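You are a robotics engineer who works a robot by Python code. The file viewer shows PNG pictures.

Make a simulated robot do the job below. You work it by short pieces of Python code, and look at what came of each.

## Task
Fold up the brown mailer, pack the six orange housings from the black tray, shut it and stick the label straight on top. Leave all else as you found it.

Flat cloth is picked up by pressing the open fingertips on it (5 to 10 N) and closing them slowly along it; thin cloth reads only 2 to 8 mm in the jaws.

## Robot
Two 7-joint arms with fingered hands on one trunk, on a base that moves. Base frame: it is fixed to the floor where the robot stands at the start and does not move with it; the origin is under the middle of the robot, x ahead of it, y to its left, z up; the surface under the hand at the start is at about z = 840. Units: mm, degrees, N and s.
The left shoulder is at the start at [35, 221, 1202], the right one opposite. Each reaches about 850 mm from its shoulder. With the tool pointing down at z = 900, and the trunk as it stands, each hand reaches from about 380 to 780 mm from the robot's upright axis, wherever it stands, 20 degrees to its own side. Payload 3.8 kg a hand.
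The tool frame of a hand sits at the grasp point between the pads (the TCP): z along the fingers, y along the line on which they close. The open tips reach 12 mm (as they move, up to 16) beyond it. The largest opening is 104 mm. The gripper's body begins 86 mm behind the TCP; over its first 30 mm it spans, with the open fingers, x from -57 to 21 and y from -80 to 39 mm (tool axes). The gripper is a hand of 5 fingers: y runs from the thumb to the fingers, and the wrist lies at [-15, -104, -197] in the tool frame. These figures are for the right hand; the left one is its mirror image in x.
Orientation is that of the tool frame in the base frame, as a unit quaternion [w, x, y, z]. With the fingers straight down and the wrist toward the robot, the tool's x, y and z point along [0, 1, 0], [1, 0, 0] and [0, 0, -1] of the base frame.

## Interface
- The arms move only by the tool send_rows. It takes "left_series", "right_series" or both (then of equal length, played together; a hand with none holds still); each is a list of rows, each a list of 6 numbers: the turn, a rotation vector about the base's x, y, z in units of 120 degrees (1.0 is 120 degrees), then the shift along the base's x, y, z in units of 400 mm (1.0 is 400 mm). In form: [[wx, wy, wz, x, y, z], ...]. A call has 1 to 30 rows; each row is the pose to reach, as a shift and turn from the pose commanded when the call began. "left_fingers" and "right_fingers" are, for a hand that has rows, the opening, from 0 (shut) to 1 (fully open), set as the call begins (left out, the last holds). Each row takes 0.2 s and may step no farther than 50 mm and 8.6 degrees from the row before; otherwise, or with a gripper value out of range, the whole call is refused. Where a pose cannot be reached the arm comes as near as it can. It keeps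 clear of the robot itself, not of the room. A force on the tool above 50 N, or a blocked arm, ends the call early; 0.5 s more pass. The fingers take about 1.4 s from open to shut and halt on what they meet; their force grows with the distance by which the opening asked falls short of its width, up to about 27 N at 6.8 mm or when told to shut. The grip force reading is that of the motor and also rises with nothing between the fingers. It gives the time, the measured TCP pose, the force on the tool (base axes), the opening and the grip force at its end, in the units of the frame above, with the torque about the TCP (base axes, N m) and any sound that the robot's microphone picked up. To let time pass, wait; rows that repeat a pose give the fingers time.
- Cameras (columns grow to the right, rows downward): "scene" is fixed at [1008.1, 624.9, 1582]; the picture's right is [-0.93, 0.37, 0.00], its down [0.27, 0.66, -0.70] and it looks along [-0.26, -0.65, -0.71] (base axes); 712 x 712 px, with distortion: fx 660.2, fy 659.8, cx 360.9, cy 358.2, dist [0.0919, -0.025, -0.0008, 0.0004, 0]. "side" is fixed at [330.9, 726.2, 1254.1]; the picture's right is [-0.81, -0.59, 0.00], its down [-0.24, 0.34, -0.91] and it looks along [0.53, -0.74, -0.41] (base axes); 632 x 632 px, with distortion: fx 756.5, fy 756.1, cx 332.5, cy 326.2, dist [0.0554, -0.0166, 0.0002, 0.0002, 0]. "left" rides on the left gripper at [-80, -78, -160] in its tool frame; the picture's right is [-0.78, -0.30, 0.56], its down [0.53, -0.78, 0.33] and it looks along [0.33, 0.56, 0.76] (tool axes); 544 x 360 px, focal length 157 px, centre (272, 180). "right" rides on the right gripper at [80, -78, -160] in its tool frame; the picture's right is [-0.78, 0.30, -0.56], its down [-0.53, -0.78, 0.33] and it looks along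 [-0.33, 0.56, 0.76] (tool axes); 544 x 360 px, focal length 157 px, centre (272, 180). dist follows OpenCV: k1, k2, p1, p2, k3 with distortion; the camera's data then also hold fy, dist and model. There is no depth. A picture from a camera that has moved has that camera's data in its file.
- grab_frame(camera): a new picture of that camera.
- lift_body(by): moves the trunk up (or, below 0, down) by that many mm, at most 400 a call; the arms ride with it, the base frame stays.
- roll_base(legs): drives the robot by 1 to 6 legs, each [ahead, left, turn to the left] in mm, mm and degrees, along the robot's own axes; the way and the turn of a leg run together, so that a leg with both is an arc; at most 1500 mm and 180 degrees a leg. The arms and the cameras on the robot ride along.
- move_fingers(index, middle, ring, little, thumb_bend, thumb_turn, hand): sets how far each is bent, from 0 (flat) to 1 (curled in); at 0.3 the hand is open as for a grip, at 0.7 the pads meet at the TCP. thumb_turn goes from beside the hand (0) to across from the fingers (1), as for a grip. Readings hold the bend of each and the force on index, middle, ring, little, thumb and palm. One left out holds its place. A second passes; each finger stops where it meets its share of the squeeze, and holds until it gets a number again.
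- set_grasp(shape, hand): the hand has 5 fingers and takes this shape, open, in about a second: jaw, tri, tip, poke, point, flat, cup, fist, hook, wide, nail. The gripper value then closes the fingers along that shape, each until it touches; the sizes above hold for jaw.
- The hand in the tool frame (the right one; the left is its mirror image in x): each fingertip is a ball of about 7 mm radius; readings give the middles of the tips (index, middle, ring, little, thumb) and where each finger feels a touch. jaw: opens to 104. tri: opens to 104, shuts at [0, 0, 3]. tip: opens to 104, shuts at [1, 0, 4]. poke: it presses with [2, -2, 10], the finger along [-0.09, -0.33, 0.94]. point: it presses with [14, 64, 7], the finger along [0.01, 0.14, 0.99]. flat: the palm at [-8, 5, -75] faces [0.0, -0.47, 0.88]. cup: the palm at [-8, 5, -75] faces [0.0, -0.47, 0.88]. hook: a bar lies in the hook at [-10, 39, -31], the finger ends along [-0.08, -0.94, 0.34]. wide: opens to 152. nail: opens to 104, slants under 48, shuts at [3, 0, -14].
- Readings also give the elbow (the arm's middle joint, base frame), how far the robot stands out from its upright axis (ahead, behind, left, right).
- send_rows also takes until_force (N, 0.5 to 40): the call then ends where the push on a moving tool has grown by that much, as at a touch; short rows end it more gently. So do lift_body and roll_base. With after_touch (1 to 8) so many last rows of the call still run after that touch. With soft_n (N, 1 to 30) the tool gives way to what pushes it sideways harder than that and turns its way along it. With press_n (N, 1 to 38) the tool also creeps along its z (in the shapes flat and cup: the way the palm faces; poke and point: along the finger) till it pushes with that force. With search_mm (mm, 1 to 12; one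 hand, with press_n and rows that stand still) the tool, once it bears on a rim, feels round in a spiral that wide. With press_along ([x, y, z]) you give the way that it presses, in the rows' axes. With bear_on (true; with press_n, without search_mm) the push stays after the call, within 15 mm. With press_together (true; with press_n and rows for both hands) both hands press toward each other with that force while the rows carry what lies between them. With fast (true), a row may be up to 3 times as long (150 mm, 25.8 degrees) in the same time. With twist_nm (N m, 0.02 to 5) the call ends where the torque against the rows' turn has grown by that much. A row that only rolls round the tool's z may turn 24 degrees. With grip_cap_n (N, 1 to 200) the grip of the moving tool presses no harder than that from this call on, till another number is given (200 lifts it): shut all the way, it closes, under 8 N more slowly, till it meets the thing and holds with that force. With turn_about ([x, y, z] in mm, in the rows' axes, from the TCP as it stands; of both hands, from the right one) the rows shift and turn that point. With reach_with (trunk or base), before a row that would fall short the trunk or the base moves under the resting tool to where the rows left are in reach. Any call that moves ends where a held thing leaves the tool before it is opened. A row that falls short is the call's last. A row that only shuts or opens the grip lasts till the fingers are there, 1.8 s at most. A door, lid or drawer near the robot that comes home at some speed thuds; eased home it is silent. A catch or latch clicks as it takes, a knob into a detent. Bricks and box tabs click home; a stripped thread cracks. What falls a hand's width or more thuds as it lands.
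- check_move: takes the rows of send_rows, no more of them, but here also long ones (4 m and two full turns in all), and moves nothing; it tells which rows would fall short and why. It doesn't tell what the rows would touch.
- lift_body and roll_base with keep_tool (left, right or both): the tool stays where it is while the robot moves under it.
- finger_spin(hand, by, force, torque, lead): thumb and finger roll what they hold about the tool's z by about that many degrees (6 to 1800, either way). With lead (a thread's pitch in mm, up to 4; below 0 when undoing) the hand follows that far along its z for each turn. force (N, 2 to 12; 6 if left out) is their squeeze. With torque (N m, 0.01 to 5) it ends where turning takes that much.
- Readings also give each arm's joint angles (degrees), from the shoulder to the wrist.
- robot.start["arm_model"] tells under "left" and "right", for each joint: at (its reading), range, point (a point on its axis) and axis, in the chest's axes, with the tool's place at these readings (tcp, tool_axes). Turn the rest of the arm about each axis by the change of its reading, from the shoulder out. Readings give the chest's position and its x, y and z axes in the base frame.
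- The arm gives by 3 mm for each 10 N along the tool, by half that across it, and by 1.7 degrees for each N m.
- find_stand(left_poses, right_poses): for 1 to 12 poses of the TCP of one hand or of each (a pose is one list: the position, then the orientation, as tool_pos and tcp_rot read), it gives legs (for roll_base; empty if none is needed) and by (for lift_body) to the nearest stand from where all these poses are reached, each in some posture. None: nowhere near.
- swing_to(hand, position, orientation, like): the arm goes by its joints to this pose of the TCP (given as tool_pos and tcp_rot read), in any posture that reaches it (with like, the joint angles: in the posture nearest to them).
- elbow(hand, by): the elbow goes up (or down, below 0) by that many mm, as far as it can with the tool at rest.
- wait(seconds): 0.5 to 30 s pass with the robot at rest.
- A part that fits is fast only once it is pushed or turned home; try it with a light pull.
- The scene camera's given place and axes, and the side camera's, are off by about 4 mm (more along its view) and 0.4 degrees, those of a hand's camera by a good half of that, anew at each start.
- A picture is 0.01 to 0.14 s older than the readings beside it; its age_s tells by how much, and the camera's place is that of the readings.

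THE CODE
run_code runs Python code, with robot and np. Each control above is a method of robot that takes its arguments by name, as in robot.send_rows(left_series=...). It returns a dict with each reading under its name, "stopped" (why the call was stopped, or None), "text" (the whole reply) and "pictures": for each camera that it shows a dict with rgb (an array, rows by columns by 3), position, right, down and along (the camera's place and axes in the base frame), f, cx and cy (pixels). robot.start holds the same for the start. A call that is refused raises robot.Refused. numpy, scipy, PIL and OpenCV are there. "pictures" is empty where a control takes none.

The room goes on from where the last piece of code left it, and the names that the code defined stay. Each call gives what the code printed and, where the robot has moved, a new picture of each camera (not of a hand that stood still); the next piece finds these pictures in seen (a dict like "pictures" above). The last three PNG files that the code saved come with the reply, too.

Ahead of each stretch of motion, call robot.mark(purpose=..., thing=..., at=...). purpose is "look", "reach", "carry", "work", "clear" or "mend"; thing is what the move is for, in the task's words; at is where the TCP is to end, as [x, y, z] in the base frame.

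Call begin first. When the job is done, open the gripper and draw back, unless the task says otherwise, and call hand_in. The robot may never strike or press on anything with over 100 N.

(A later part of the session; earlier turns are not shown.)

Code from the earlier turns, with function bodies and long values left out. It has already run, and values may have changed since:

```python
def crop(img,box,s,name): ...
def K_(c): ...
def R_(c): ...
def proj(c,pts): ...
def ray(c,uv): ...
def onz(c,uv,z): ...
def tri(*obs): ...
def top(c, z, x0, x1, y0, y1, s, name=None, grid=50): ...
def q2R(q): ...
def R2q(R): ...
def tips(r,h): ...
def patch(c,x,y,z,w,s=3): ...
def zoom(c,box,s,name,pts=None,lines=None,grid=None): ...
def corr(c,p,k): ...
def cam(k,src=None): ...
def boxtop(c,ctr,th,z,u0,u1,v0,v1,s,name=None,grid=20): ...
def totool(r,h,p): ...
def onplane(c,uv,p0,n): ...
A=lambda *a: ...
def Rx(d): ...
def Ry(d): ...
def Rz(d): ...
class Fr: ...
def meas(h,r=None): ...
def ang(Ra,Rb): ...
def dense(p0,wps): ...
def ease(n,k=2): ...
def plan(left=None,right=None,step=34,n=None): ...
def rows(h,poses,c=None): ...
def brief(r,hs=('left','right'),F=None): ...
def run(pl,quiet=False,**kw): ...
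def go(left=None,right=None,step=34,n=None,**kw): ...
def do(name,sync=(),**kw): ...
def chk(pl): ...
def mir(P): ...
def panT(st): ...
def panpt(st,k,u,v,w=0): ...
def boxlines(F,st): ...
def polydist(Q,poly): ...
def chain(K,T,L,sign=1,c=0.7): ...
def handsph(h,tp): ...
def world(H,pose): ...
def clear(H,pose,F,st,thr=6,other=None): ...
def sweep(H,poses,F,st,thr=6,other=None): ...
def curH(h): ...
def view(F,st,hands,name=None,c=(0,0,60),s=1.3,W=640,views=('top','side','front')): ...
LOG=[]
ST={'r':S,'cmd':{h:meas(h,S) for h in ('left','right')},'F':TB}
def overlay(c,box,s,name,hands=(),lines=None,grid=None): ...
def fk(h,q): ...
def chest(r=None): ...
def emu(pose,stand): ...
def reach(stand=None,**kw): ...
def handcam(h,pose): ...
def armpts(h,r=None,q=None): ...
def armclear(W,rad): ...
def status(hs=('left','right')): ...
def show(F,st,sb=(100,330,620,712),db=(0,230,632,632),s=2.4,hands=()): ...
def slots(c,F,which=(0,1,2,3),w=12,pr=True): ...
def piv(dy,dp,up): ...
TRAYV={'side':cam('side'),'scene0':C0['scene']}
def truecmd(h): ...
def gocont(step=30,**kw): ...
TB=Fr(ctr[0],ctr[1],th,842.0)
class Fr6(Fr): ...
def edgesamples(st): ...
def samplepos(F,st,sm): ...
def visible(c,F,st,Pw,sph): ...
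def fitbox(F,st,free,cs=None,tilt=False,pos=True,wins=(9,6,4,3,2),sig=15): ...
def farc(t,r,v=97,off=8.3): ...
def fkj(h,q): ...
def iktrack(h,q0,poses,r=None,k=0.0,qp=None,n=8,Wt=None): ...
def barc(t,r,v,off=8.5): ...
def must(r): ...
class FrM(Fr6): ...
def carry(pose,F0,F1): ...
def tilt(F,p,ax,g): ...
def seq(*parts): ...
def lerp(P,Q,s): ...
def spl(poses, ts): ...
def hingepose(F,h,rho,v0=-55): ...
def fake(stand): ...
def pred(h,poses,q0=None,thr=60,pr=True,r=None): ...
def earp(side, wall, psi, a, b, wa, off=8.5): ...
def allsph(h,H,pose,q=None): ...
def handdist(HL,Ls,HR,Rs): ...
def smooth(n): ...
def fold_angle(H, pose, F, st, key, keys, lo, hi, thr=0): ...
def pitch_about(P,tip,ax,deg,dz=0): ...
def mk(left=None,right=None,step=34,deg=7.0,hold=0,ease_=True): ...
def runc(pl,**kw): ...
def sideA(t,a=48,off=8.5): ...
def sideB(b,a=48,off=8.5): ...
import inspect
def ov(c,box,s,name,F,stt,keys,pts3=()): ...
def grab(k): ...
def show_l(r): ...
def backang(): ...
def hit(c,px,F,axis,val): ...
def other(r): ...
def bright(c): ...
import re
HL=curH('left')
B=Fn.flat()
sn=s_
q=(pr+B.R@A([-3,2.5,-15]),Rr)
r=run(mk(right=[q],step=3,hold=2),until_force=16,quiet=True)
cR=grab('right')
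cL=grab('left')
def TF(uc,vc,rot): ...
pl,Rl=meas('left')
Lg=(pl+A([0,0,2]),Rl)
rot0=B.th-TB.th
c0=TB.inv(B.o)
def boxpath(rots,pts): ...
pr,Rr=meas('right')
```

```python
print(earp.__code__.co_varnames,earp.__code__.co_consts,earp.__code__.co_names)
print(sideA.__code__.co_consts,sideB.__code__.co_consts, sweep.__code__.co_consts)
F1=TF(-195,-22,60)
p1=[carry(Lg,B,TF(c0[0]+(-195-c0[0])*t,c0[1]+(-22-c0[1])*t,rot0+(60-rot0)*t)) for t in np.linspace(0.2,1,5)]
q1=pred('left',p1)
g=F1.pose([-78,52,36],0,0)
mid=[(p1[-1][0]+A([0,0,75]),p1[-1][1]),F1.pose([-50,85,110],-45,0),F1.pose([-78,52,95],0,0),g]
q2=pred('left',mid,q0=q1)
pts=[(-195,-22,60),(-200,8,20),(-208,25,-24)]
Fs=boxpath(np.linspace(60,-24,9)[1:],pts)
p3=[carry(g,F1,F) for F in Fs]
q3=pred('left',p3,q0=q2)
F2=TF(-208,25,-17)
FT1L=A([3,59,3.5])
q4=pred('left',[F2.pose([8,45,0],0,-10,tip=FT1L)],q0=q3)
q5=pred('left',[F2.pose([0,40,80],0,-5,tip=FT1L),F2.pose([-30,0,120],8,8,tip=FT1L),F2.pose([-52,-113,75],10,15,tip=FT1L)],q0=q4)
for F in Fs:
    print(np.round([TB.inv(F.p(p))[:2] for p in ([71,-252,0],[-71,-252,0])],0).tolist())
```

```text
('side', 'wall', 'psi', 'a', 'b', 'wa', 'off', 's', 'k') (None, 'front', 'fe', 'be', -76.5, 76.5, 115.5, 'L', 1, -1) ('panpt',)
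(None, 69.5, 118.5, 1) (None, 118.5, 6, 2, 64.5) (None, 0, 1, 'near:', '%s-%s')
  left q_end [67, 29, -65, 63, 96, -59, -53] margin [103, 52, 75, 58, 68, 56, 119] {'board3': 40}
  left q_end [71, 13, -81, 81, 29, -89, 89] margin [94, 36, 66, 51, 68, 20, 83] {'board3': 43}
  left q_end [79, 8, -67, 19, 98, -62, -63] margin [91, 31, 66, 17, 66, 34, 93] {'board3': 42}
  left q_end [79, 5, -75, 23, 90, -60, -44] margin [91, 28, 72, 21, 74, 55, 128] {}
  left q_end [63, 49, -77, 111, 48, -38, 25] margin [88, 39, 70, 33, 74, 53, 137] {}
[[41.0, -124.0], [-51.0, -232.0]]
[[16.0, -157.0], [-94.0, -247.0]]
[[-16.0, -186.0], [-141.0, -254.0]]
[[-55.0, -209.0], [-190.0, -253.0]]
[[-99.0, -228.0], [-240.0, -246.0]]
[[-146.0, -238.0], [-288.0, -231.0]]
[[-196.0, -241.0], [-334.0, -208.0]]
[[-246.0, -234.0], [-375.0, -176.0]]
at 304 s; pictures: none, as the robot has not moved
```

```python
pr,Rr=meas('right')
park=TB.pose([-400,-330,170],62,-5)
psR=[(pr+A([0,0,6]),Rr),(pr+A([0,0,55])+B.R@A([-25,-15,0]),Rr),TB.pose([-345,-250,150],70,5),park]
Lg=(meas('left')[0]+A([0,0,3]),meas('left')[1])
path=lambda t:carry(Lg,B,TF(c0[0]+(-195-c0[0])*t,c0[1]+(-22-c0[1])*t,rot0+(60-rot0)*t))
psL=[Lg,Lg,path(0.4),path(1)]
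pl=mk(left=psL,right=psR,step=30,deg=5)
print(len(pl['left']),handdist(curH('left'),pl['left'],curH('right'),pl['right']))
pred('right',pl['right']); pred('left',pl['left'])
print(chk(pl))
```

```text
13 [19, 14, 21, 32, 57, 80, 96, 116, 149, 185, 224, 255, 271]
  right q_end [46, 73, -38, 155, 65, -83, 50] margin [101, 73, 94, -11, 99, 32, 122] {}
  left q_end [67, 29, -65, 63, 96, -59, -53] margin [103, 52, 74, 55, 68, 56, 119] {'board3': 40}
check: right hand would fall short: row 9, 10, 11, 12, 13 (row 9: joint 4 at its end (1 is at the shoulder); short by 7.0 mm and 1.0 degrees; the last pose is in reach with the trunk moved by 150.0 mm; with reach_with the robot looks for a place from which the rows are in reach)
left fingertips at the last pose, as now bent (base frame): [[479.0, 204.0, 868.0], [488.0, 217.0, 868.0], [498.0, 231.0, 871.0], [507.0, 243.0, 884.0], [467.0, 220.0, 870.0]]
right fingertips at the last pose, as now bent (base frame): [[368.0, -85.0, 1004.0], [388.0, -87.0, 1005.0], [398.0, -100.0, 1007.0], [411.0, -109.0, 1026.0], [311.0, -185.0, 1016.0]]
right hand would fall short: row 9, 10, 11, 12, 13 (row 9: joint 4 at its end (1 is at the shoulder); short by 7.0 mm and 1.0 degrees; the last pose is in reach with the trunk moved by 150.0 mm; with reach_with the robot looks for a place from which the rows are in reach)
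left fingertips at the last pose, as now bent (base frame): [[479.0, 204.0, 868.0], [488.0, 217.0, 868.0], [498.0, 231.0, 871.0], [507.0, 243.0, 884.0], [467.0, 220.0, 870.0]]
right fingertips at the last pose, as now bent (base frame): [[368.0, -85.0, 1004.0], [388.0, -87.0, 1005.0], [398.0, -100.0, 1007.0], [411.0, -109.0, 1026.0], [311.0, -185.0, 1016.0]]
at 306 s; pictures: scene, side
```

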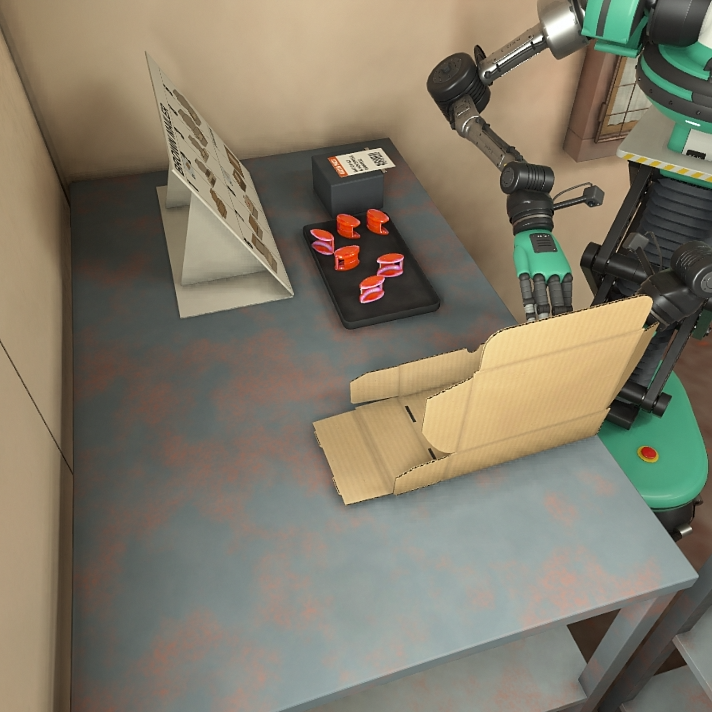

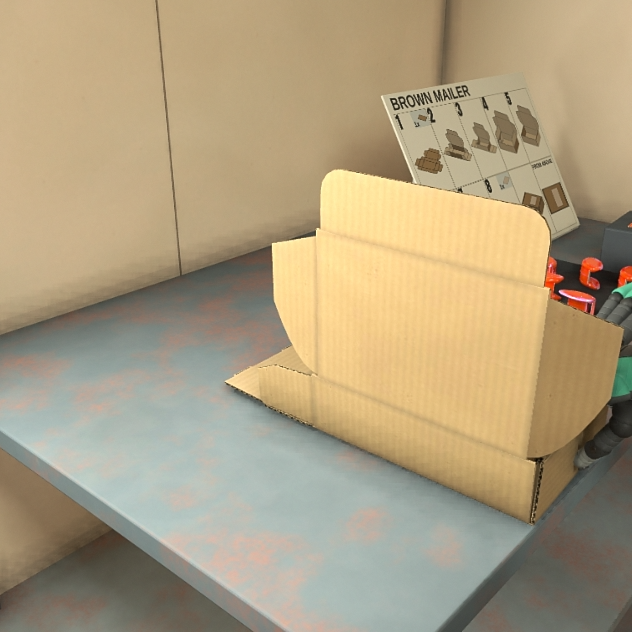

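```python
park=TB.pose([-235,-345,165],65,0)
psR=[(pr+A([0,0,6]),Rr),(pr+A([0,0,58])+B.R@A([-20,-20,0]),Rr),TB.pose([-250,-265,150],70,5),park]
pl=mk(left=psL,right=psR,step=30,deg=5)
print(len(pl['left']),handdist(curH('left'),pl['left'],curH('right'),pl['right']))
q=pred('right',pl['right'])
if q[3]<135:
    robot.mark(purpose='carry',thing='brown mailer: turn its right side to the table edge',at=[float(x) for x in psL[-1][0]])
    r=runc(pl,quiet=True); show_l(r); other(r); print(r['left_force'])
```

```text
13 [19, 14, 18, 28, 58, 92, 127, 162, 195, 227, 259, 285, 298]
  right q_end [45, 89, -39, 131, 80, -55, 17] margin [101, 58, 94, 13, 84, 56, 152] {'rwall': 44}
None F [0.5, 0.8, -0.5] ff [13.3, 3.8, 2.1, 0.1, 19.1, 0.0] gap 13.0 []
[[66.4, 132.0, 25.6], [78.2, 124.0, 25.8], [92.9, 115.4, 29.7], [80.4, 145.5, 26.6]]
['clock: 309.8']
[0.5, 0.8, -0.5]
at 310 s; pictures: scene, right, left, side
```

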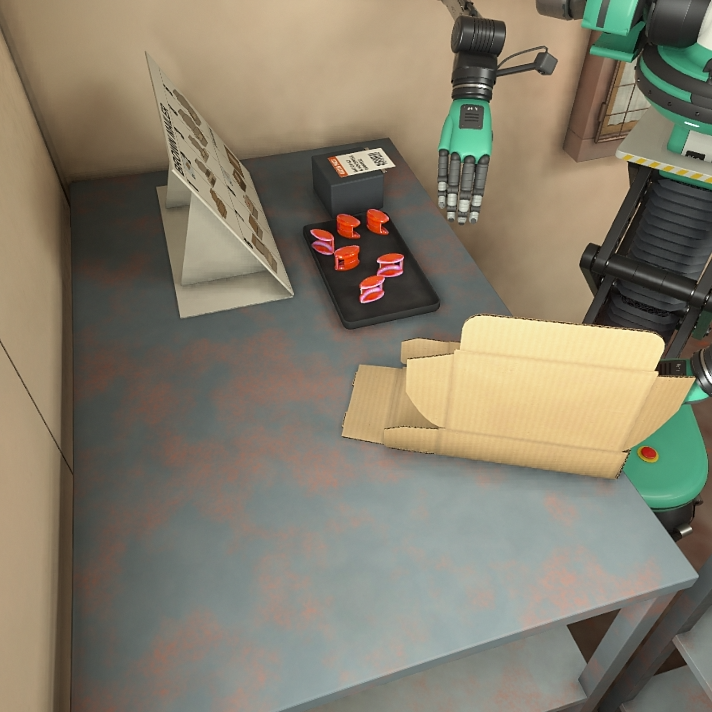

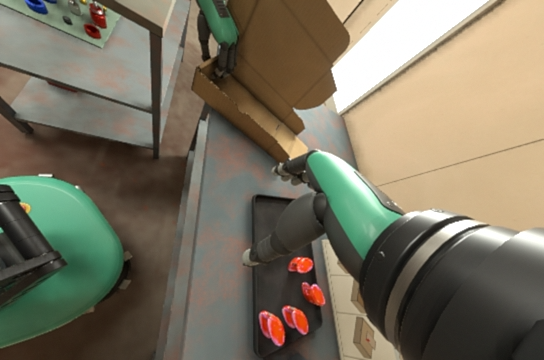

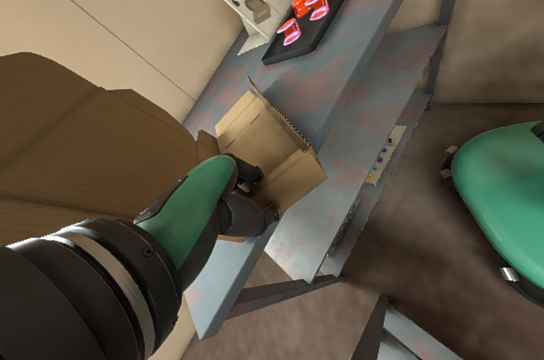

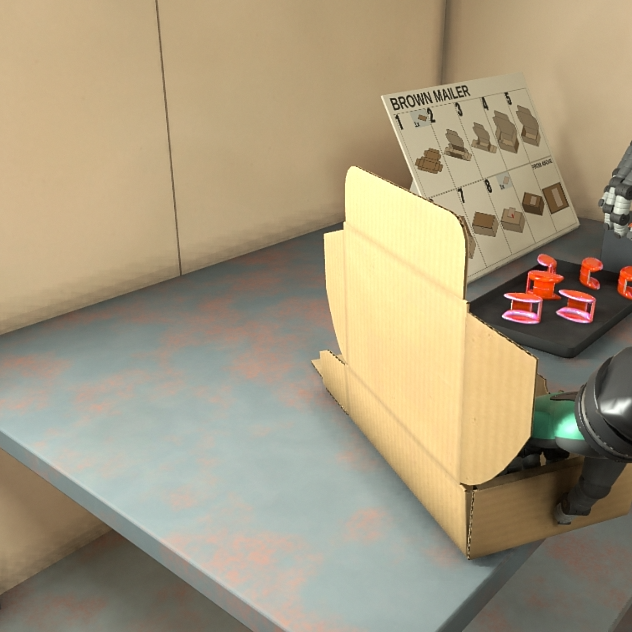

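```python
TRAYV['r1']=seen['right']; TRAYV['side3']=seen['side']; TRAYV['scene3']=seen['scene']
Fn,s_=fitbox(F1,dict(sn,back=86,front=87),['back','lid','tuck','flL','beR','feR','front'])
B=Fn.flat(); sn=s_; sn.update(outL=90,brL=90,inL=90,feL=90,beL=90)
print(np.round(TB.inv(B.o),1),B.th-TB.th)
print(np.round([B.inv(p) for p in tips(ST['r'],'left')],1))
pl_,Rl=ST['cmd']['left']; m=B.inv(pl_); print(m)
vg=36
g=B.pose([-79,vg,34],0,0)
psL=[(pl_+B.R@A([0,-7,12]),Rl),(pl_+B.R@A([-4,-7,72]),Rl),B.pose([-55,72,108],-45,0),B.pose([-79,vg,88],0,0),g]
pl=mk(left=psL,step=30,deg=8)
pred('left',pl['left'])
x=sweep(HL,pl['left'][3:],B,sn,thr=8)
print(handdist(HL,pl['left'],curH('right'),[ST['cmd']['right']]*len(pl['left'])))
```

```text
Fr6([572.1, 153.9, 842.0, 55.8, 0.0, 0.0]) {'back': 83.4, 'lid': 4.8, 'tuck': 1.2, 'flL': 26.6, 'beR': -2.5, 'feR': -5.6, 'front': 84.0} med 0.44 n 371
[-196.2  -22.3    0. ] 60.641755310558025
[[-10.5 106.3  25.6]
 [  3.7 105.9  25.8]
 [ 20.7 106.4  29.7]
 [ 37.1 104.8  41.6]
 [ -5.8 125.3  26.6]]
[ -3.55 126.17  27.3 ]
  left q_end [70, 9, -80, 78, 28, -90, 89] margin [95, 32, 67, 51, 69, 21, 83] {'board3': 42}
near: {'thumbD-front': (-8.7, 14), 'thumbM-front': (-4.7, 13)}
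[293, 289, 287, 280, 271, 262, 240, 213, 186, 161, 140, 121, 105, 93, 86, 80, 76, 73]
at 312 s; pictures: none, as the robot has not moved
```

```python
pl['left']=[(pl_+B.R@A([0,-2,0]),Rl)]+list(pl['left'])
robot.mark(purpose='reach',thing='brown mailer: front wall, to turn it further',at=[float(x) for x in g[0]])
r=runc(pl,left_fingers=0.42,quiet=True); show_l(r); other(r)
cL=grab('left'); cS=grab('side')
crop(bright(cL),(0,0,544,360),2.5,'s.png')
crop(cS['rgb'],(440,420,632,580),7,'d.png')
```

```text
None F [0.9, 0.4, -0.1] ff [0.1, 0.1, 0.1, 0.1, 0.0, 0.1] gap 44.2 []
[[-49.4, 29.6, 29.7], [-49.8, 46.6, 29.7], [-49.3, 62.5, 33.9], [-109.4, 35.7, 31.3]]
['clock: 316.8']
at 317 s; pictures: scene, left, side, s.png, d.png
```

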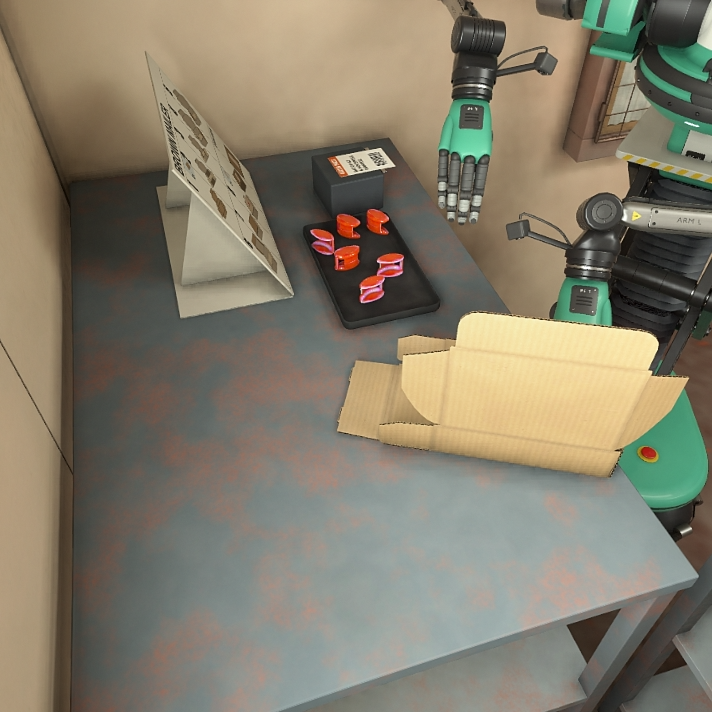

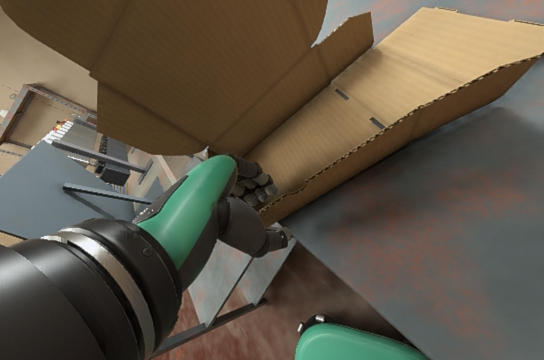

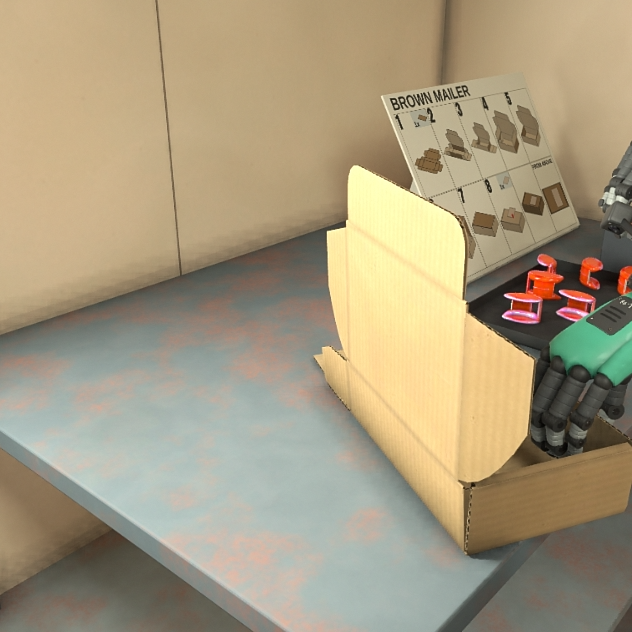

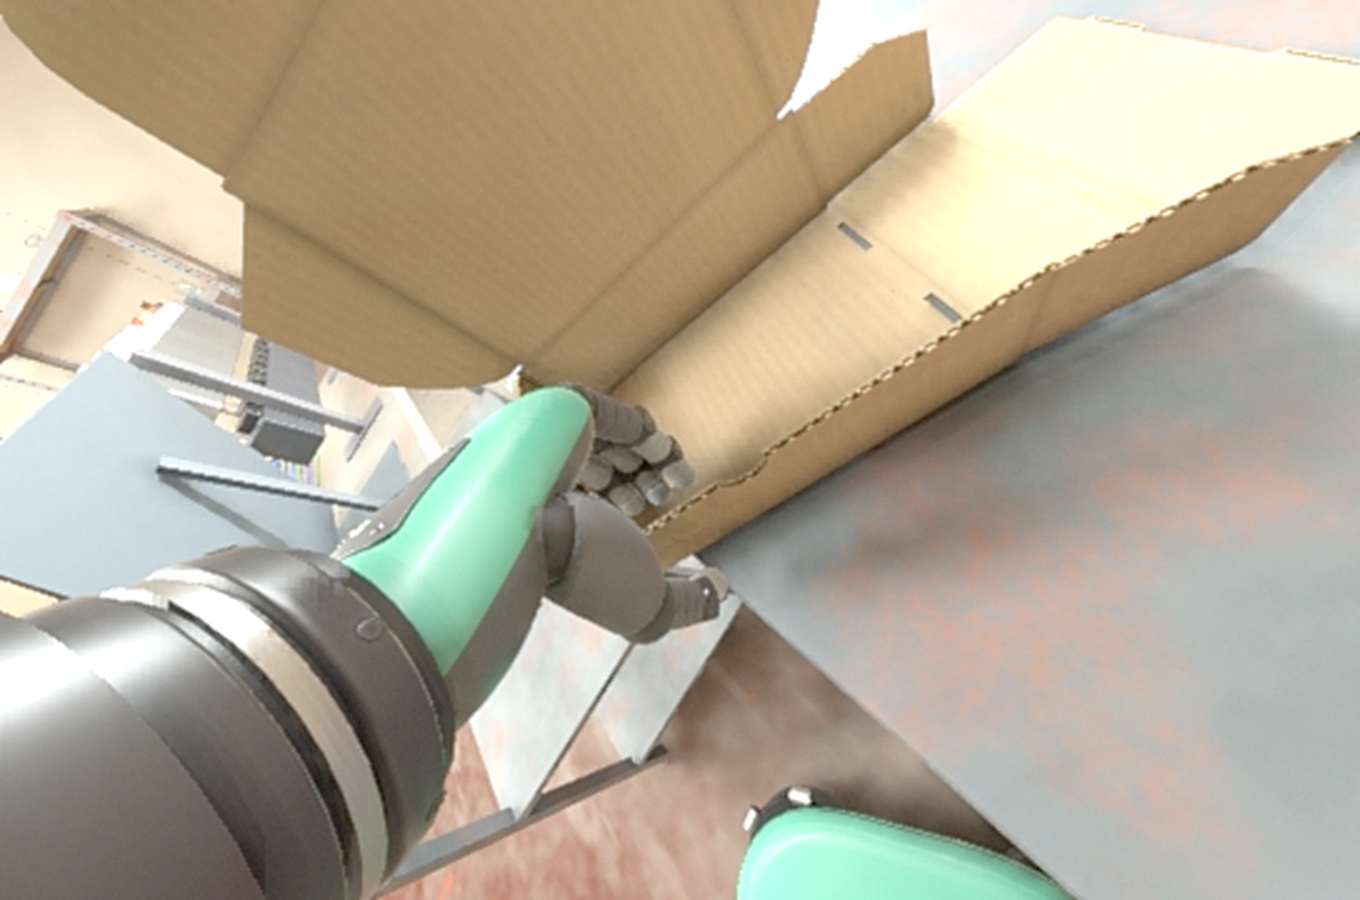

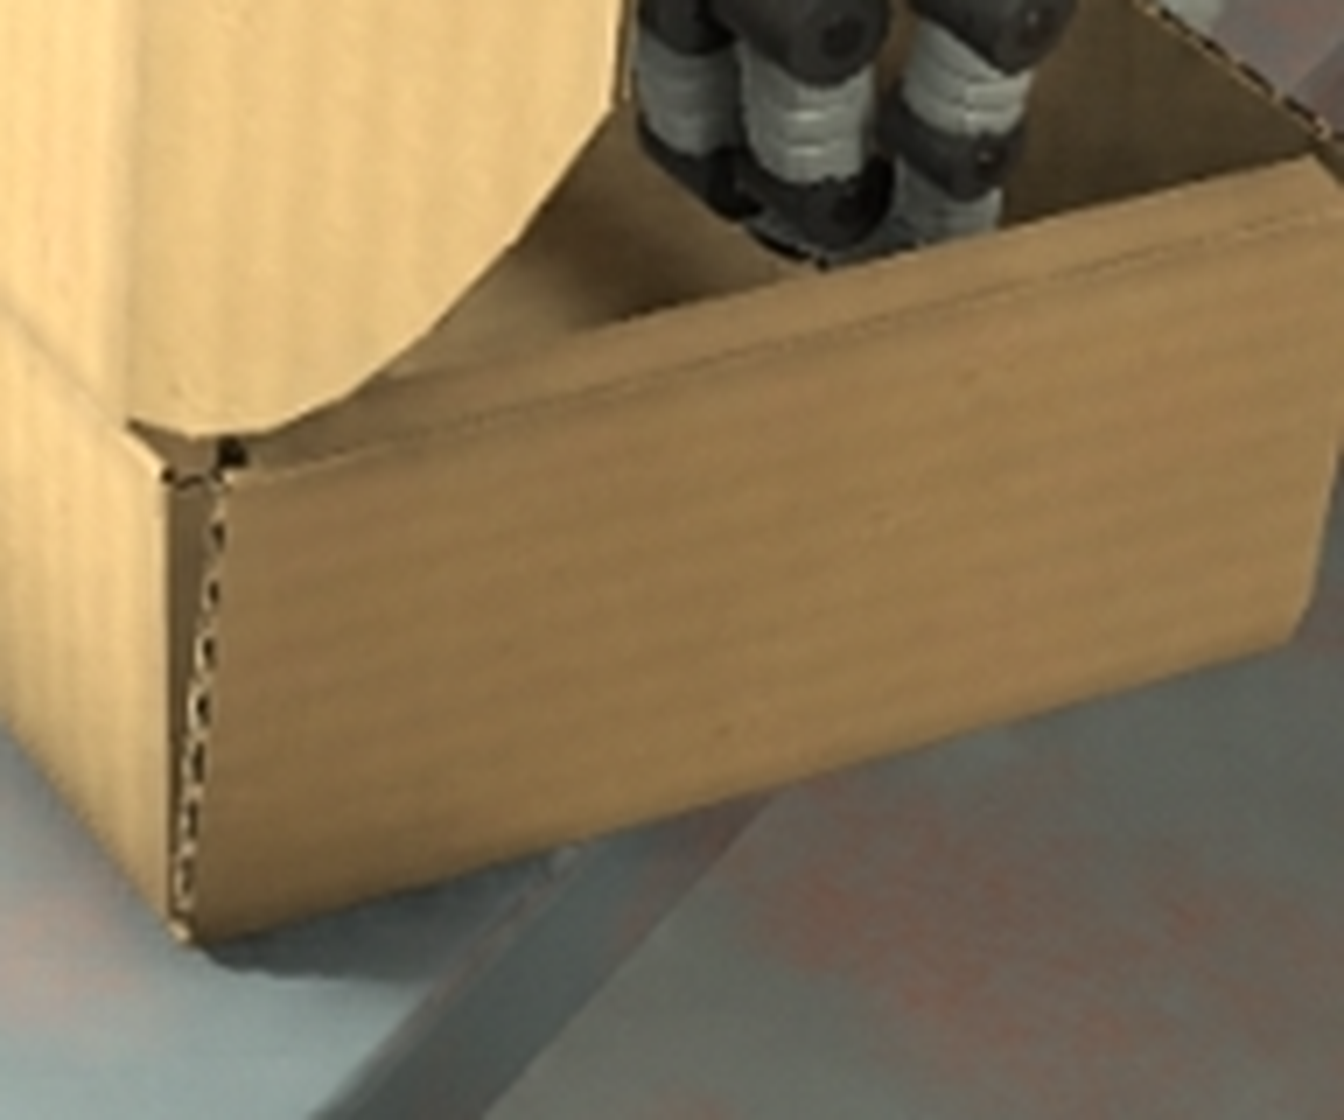

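```python
Fn,s_=fitbox(Fr(B.o[0]+4,B.o[1]-6,B.th,842),sn,['back','lid','tuck','flL','beR','feR','front'])
B=Fn.flat(); sn=s_
c1=TB.inv(B.o); r1=B.th-TB.th; print(np.round(c1,1),r1)
m=B.inv(ST['cmd']['left'][0]); print(m)
cR=grab('right'); crop(bright(cR),(170,0,340,190),6,'r.png')
g=B.pose([-79.5,m[1],34],0,0)
pts=[(c1[0],c1[1],r1),(-200,4,25),(-207,8,-5),(-213,-12,-24)]
Fs=boxpath(np.linspace(r1,-24,9)[1:],pts)
p3=[carry(g,B,F) for F in Fs]
pred('left',[g]+p3)
print(handdist(HL,p3,curH('right'),[ST['cmd']['right']]*len(p3)))
print([min(sweep(curH('right'),[ST['cmd']['right']],F,sn,thr=80).values(),default=None) for F in Fs[-4:]])
```

```text
Fr6([577.8, 152.0, 842.0, 57.2, 0.0, 0.0]) {'back': 83.7, 'lid': 4.6, 'tuck': -0.2, 'flL': 26.1, 'beR': -2.5, 'feR': -4.8, 'front': 84.2} med 0.11 n 385
[-190.4  -23.8    0. ] 62.06599266382185
[-79.46  43.78  34.  ]
  left q_end [74, 22, -72, 51, 94, -56, -44] margin [96, 32, 66, 49, 70, 25, 81] {'board3': 51}
[98, 132, 170, 207, 241, 274, 298, 311]
near: {}
near: {}
near: {}
near: {}
[None, None, None, None]
at 320 s; pictures: r.png
```

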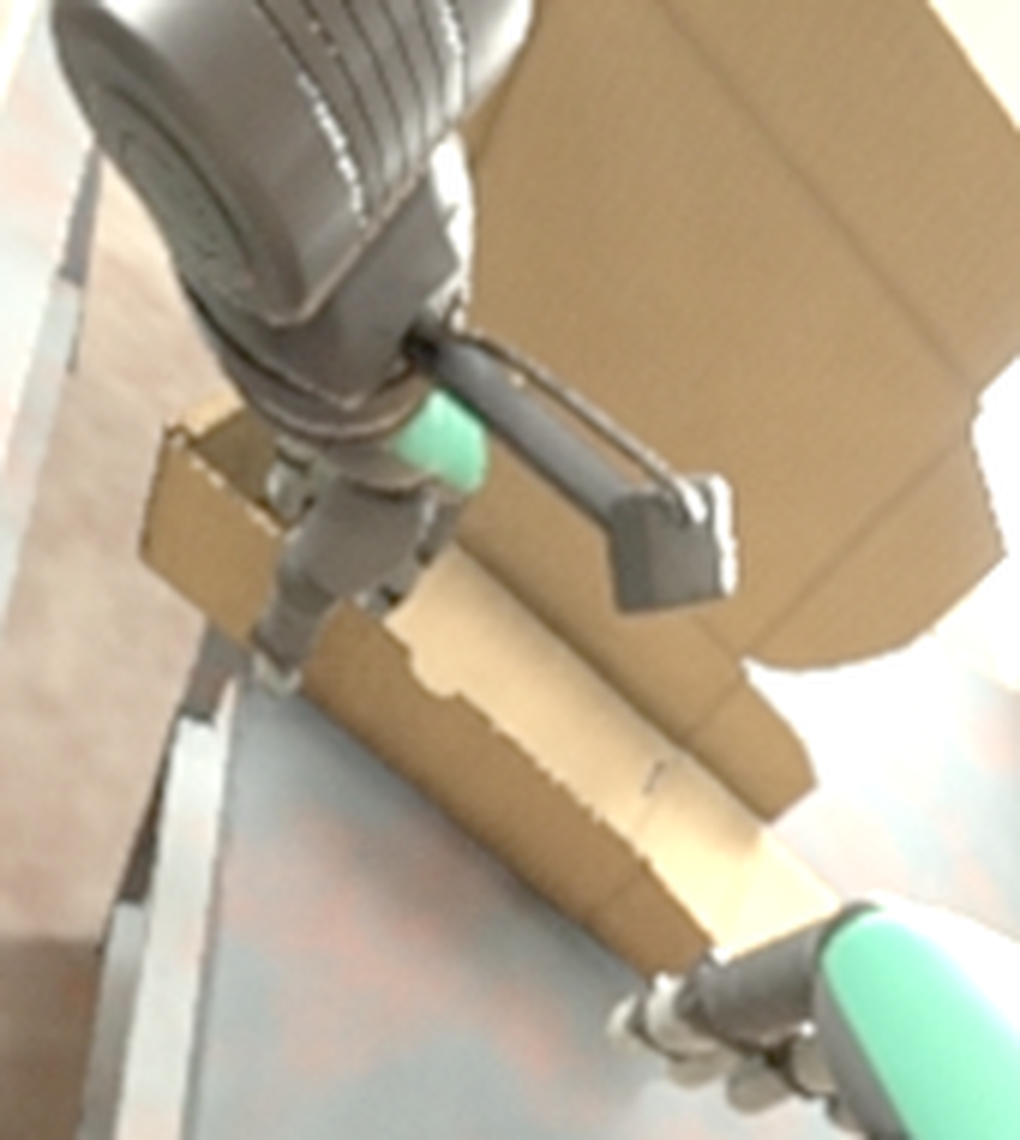

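```python
robot.mark(purpose='carry',thing='brown mailer: turn its right side to the table edge',at=[float(x) for x in p3[-1][0]])
r=run({'left':[g]*5},left_fingers=0.0,quiet=True); show_l(r); other(r)
Fn,s_=fitbox(Fr(B.o[0]-3,B.o[1]+5,B.th+3,842),dict(sn,front=88),['back','lid','tuck','flL','beR','feR','front'],cs=[grab('scene'),grab('side')],wins=(14,9,6,4,3,2))
print(np.round(TB.inv(Fn.o),1),Fn.th-TB.th)
```

```text
None F [-0.6, -0.2, 0.4] ff [0.0, 0.0, 0.0, 0.0, 0.1, 0.0] gap 10.4 []
[[-70.2, 37.6, 29.4], [-71.1, 54.3, 29.7], [-69.0, 71.3, 34.1], [-96.2, 42.4, 30.0]]
['clock: 321.7']
Fr6([581.0, 155.7, 842.0, 57.3, 0.0, 0.0]) {'back': 84.5, 'lid': 3.5, 'tuck': -0.0, 'flL': 28.6, 'beR': -2.6, 'feR': -11.5, 'front': 70.7} med 0.49 n 292
[-187.6  -19.8    0. ] 62.10436544437046
at 322 s; pictures: scene, left, side
```

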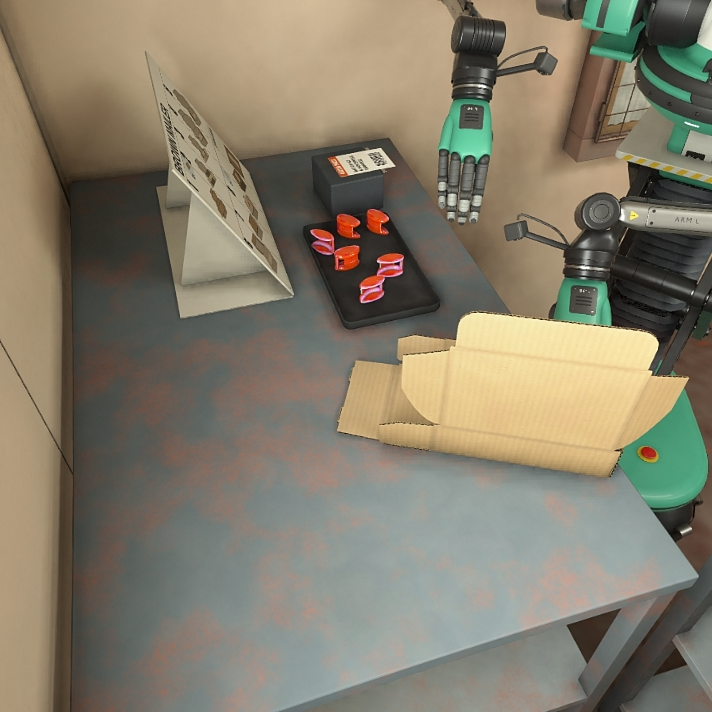

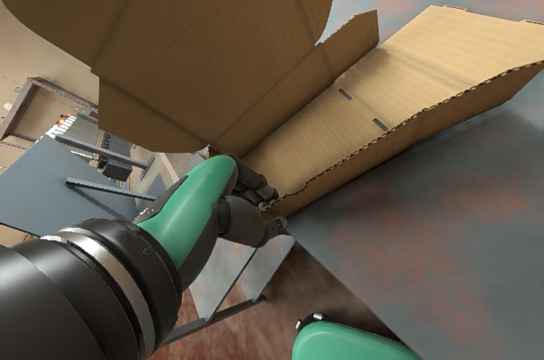

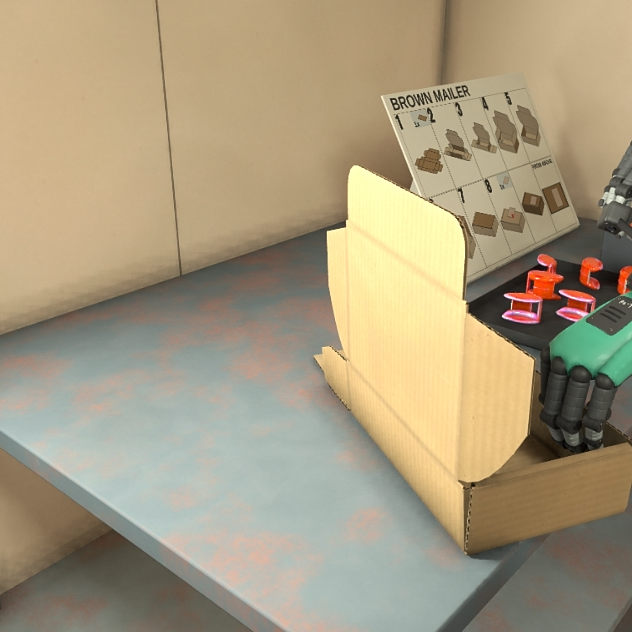

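```python
t=robot.check_move(left_series=[[0,0,0,0,0,0]])['text']; print(t)
import ast
T=ast.literal_eval(re.search(r'left fingertips at the last pose.*?(\[\[.*?\]\])',t).group(1)); print(np.round([B.inv(p) for p in T],1))
cL=grab('left'); crop(bright(cL),(220,150,340,270),8,'s.png')
print(ST['r']['left_bend'],ST['r']['left_finger_force'],ST['r']['left_fingertips'])
```

```text
every row is in reach
left fingertips at the last pose, as now bent (base frame): [[505.0, 106.0, 872.0], [491.0, 115.0, 873.0], [476.0, 122.0, 876.0], [463.0, 132.0, 888.0], [494.0, 99.0, 873.0]]
[[-78.   36.3  30. ]
 [-78.   53.   31. ]
 [-80.3  69.4  34. ]
 [-78.9  85.7  46. ]
 [-89.9  41.8  31. ]]
[0.68, 0.69, 0.68, 0.68, 0.63, 1.0] 0.0 [[-5.5, 8.9, 4.1], [11.2, 8.1, 3.8], [28.1, 10.2, -0.6], [42.7, 13.3, -12.5], [-0.7, -17.1, 3.8]]
at 324 s; pictures: scene, side, s.png
```

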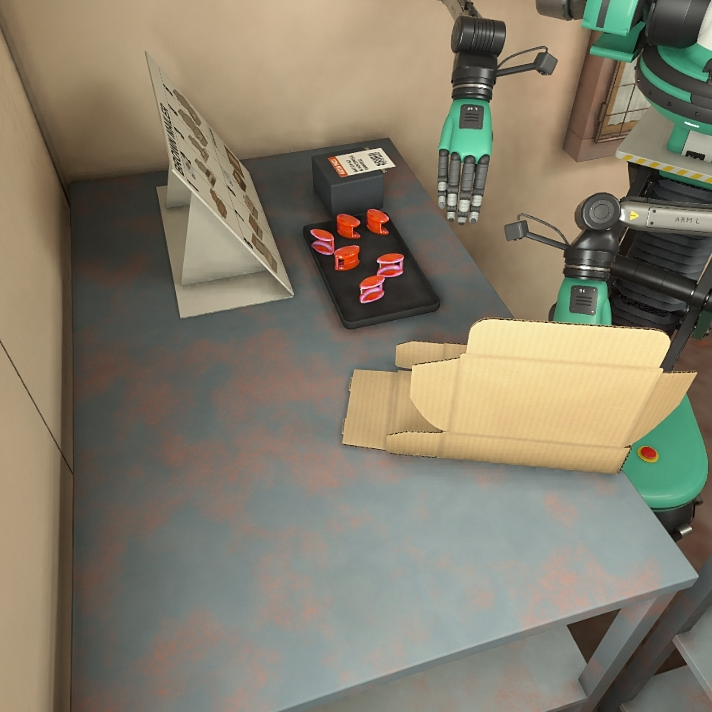

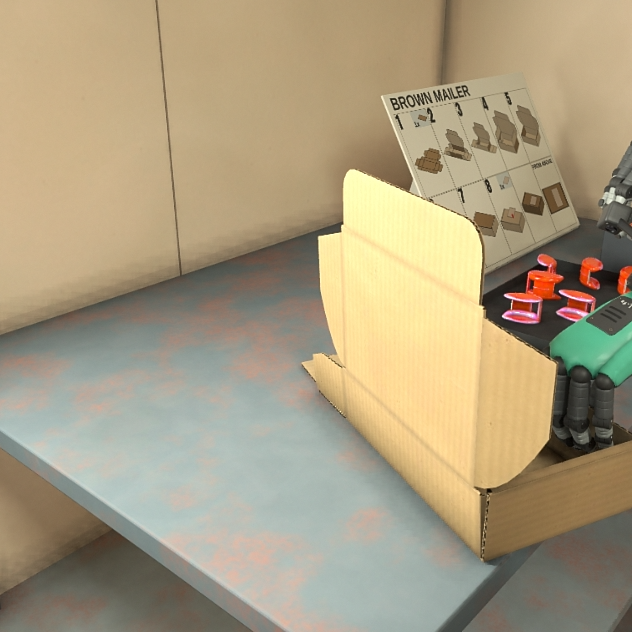

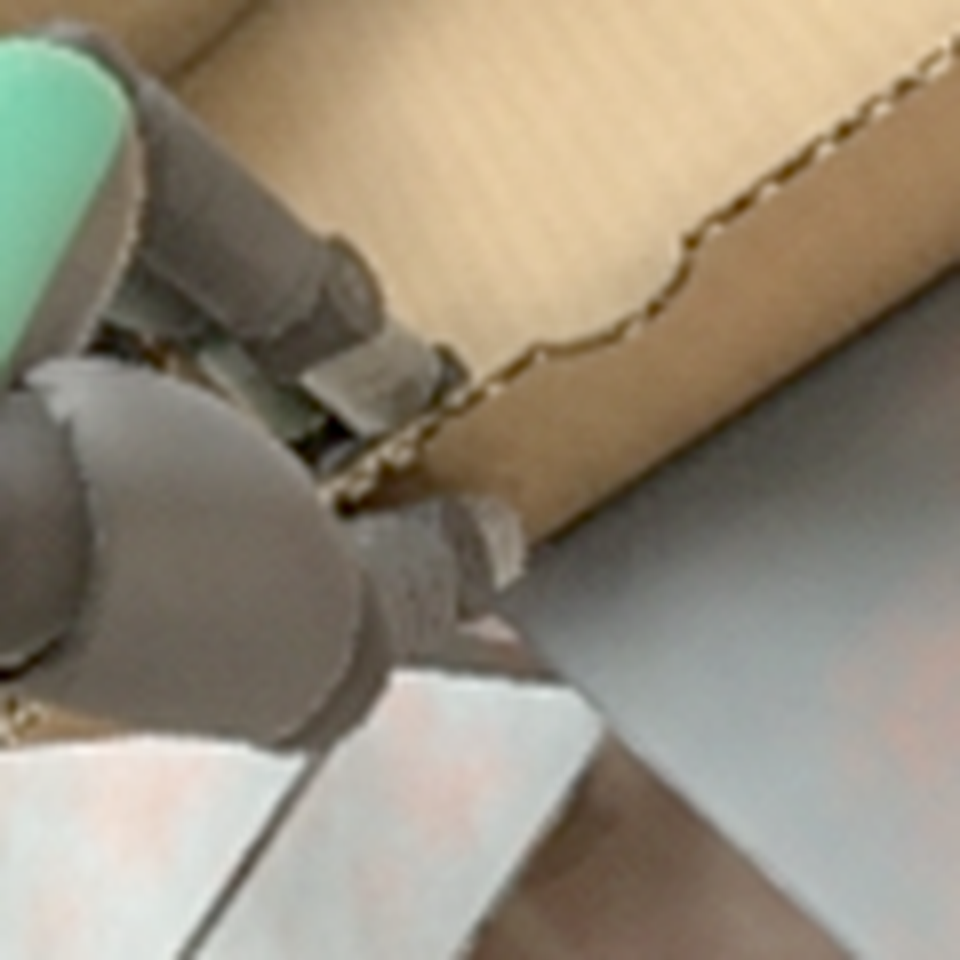

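```python
Fn,s_=fitbox(Fr(B.o[0]-6,B.o[1]+8,B.th+5.5,842),dict(sn,front=88),['back','lid','tuck','flL','beR','feR','front'],wins=(12,9,6,4,3,2))
B=Fn.flat(); c1=TB.inv(B.o); r1=B.th-TB.th; print(np.round(c1,1),r1)
g=ST['cmd']['left']; g=(g[0]+A([0,0,1]),g[1])
pts=[(c1[0],c1[1],r1),(-200,4,25),(-207,7,-5),(-213,-12,-20)]
Fs=boxpath(np.linspace(r1,-20,9)[1:],pts)
p3=[carry(g,B,F) for F in Fs]
q=pred('left',[g]+p3)
if q[3]>25:
    r=runc(mk(left=p3,step=22,deg=5.5),quiet=True); show_l(r); other(r)
```

```text
Fr6([573.4, 155.5, 842.0, 61.7, 0.0, 0.0]) {'back': 83.3, 'lid': 4.6, 'tuck': -0.1, 'flL': 25.8, 'beR': -2.4, 'feR': -5.6, 'front': 85.0} med 0.02 n 384
[-195.1  -20.6    0. ] 66.55181730209388
  left q_end [75, 23, -74, 53, 94, -56, -43] margin [95, 32, 65, 51, 70, 25, 80] {'board3': 51}
None F [0.1, 0.4, -0.5] ff [17.6, 5.3, 2.1, 0.1, 24.9, 0.0] gap 0.1 []
[[33.6, 95.9, 31.1], [49.7, 96.5, 31.5], [67.3, 98.5, 36.8], [39.2, 107.8, 31.0]]
['clock: 331.3']
at 331 s; pictures: scene, left, side
```

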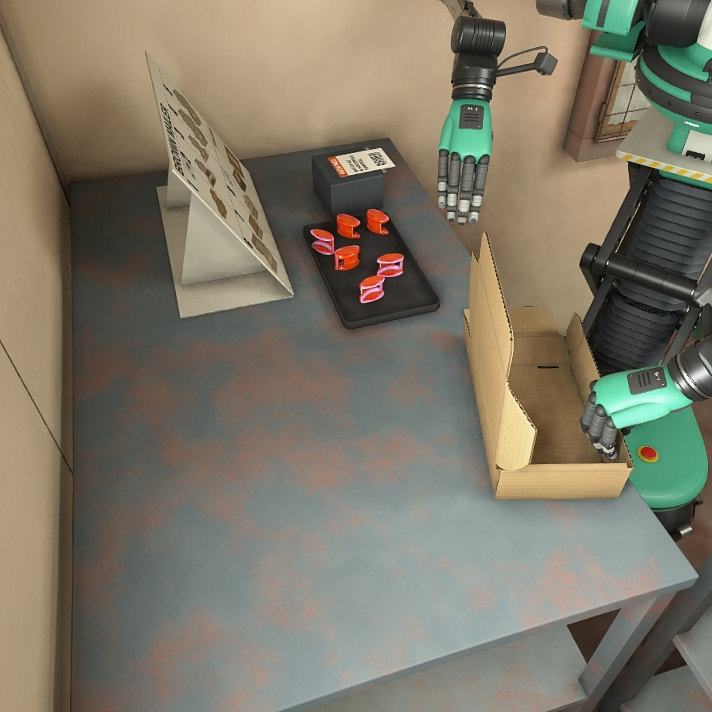

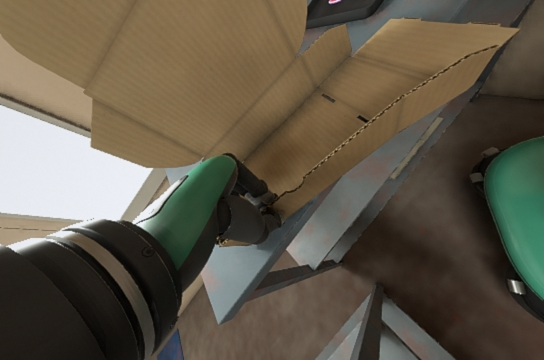

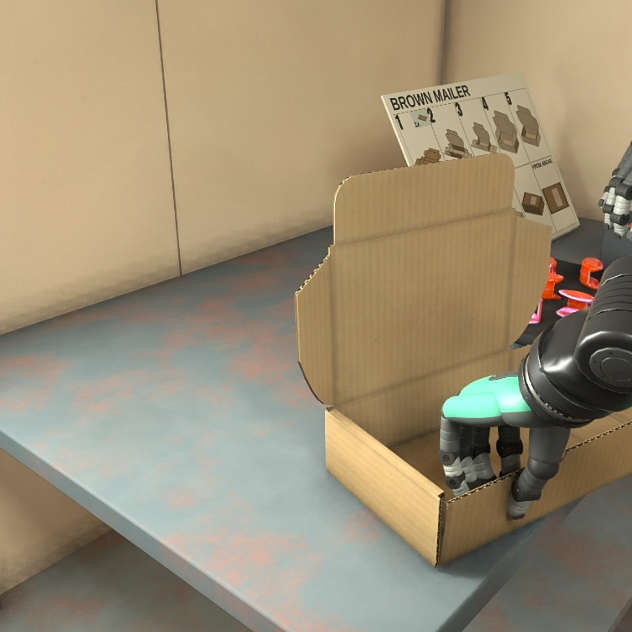

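```python
Fn,s_=fitbox(Fs[-1],sn,['back','lid','tuck','flL','beR','feR','front'],wins=(12,9,6,4,3,2))
B=Fn.flat(); c1=TB.inv(B.o); r1=B.th-TB.th; print(np.round(c1,1),r1); sn=s_
for L in LOG:
    rr=L if isinstance(L,dict) else L[-1]
    if rr.get('left_shape')=='fingers' and rr['left_bend'][1]>0.8: gun=(rr['clock'],rr['left_bend'],rr['left_fingertips'])
print(gun)
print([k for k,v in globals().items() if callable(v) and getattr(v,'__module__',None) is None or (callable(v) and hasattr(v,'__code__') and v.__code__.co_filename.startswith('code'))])
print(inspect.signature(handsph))
print([ (psi,np.round(earp('R','back',psi,55,20,84),0).tolist()) for psi in (-12,0,45,90,135,172)])
print([ (psi,np.round(earp('R','front',psi,55,20,84),0).tolist()) for psi in (-12,0,45,90,135,172)])
show(B,sn)
```

```text
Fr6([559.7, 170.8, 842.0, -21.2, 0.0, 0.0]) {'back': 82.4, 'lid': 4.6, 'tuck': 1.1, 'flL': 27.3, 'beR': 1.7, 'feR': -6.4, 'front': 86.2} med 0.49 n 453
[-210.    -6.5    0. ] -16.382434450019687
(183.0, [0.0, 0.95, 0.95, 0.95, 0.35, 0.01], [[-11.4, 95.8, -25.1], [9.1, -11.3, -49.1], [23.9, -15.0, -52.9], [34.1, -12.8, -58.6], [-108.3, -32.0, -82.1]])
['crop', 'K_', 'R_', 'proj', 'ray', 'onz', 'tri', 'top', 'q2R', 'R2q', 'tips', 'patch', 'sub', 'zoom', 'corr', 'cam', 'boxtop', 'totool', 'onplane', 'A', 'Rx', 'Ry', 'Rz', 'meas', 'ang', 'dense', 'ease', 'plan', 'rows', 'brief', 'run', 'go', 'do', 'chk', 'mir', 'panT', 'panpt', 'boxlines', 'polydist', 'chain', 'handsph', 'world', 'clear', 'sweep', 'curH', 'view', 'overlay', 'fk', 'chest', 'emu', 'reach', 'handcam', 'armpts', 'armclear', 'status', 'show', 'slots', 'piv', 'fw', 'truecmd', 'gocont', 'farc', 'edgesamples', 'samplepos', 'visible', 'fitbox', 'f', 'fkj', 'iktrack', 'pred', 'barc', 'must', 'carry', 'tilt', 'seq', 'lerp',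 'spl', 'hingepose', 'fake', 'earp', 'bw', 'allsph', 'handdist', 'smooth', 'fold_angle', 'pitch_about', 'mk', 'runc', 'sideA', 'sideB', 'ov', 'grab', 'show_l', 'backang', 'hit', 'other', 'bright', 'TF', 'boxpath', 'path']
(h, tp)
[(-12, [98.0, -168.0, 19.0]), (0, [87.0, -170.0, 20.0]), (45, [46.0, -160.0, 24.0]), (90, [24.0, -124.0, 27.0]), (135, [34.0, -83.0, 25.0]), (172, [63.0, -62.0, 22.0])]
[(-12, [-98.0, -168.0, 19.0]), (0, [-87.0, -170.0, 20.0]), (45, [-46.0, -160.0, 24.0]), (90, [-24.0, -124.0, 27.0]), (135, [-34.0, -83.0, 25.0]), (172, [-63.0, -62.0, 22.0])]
at 335 s; pictures: a.png, b.png
```

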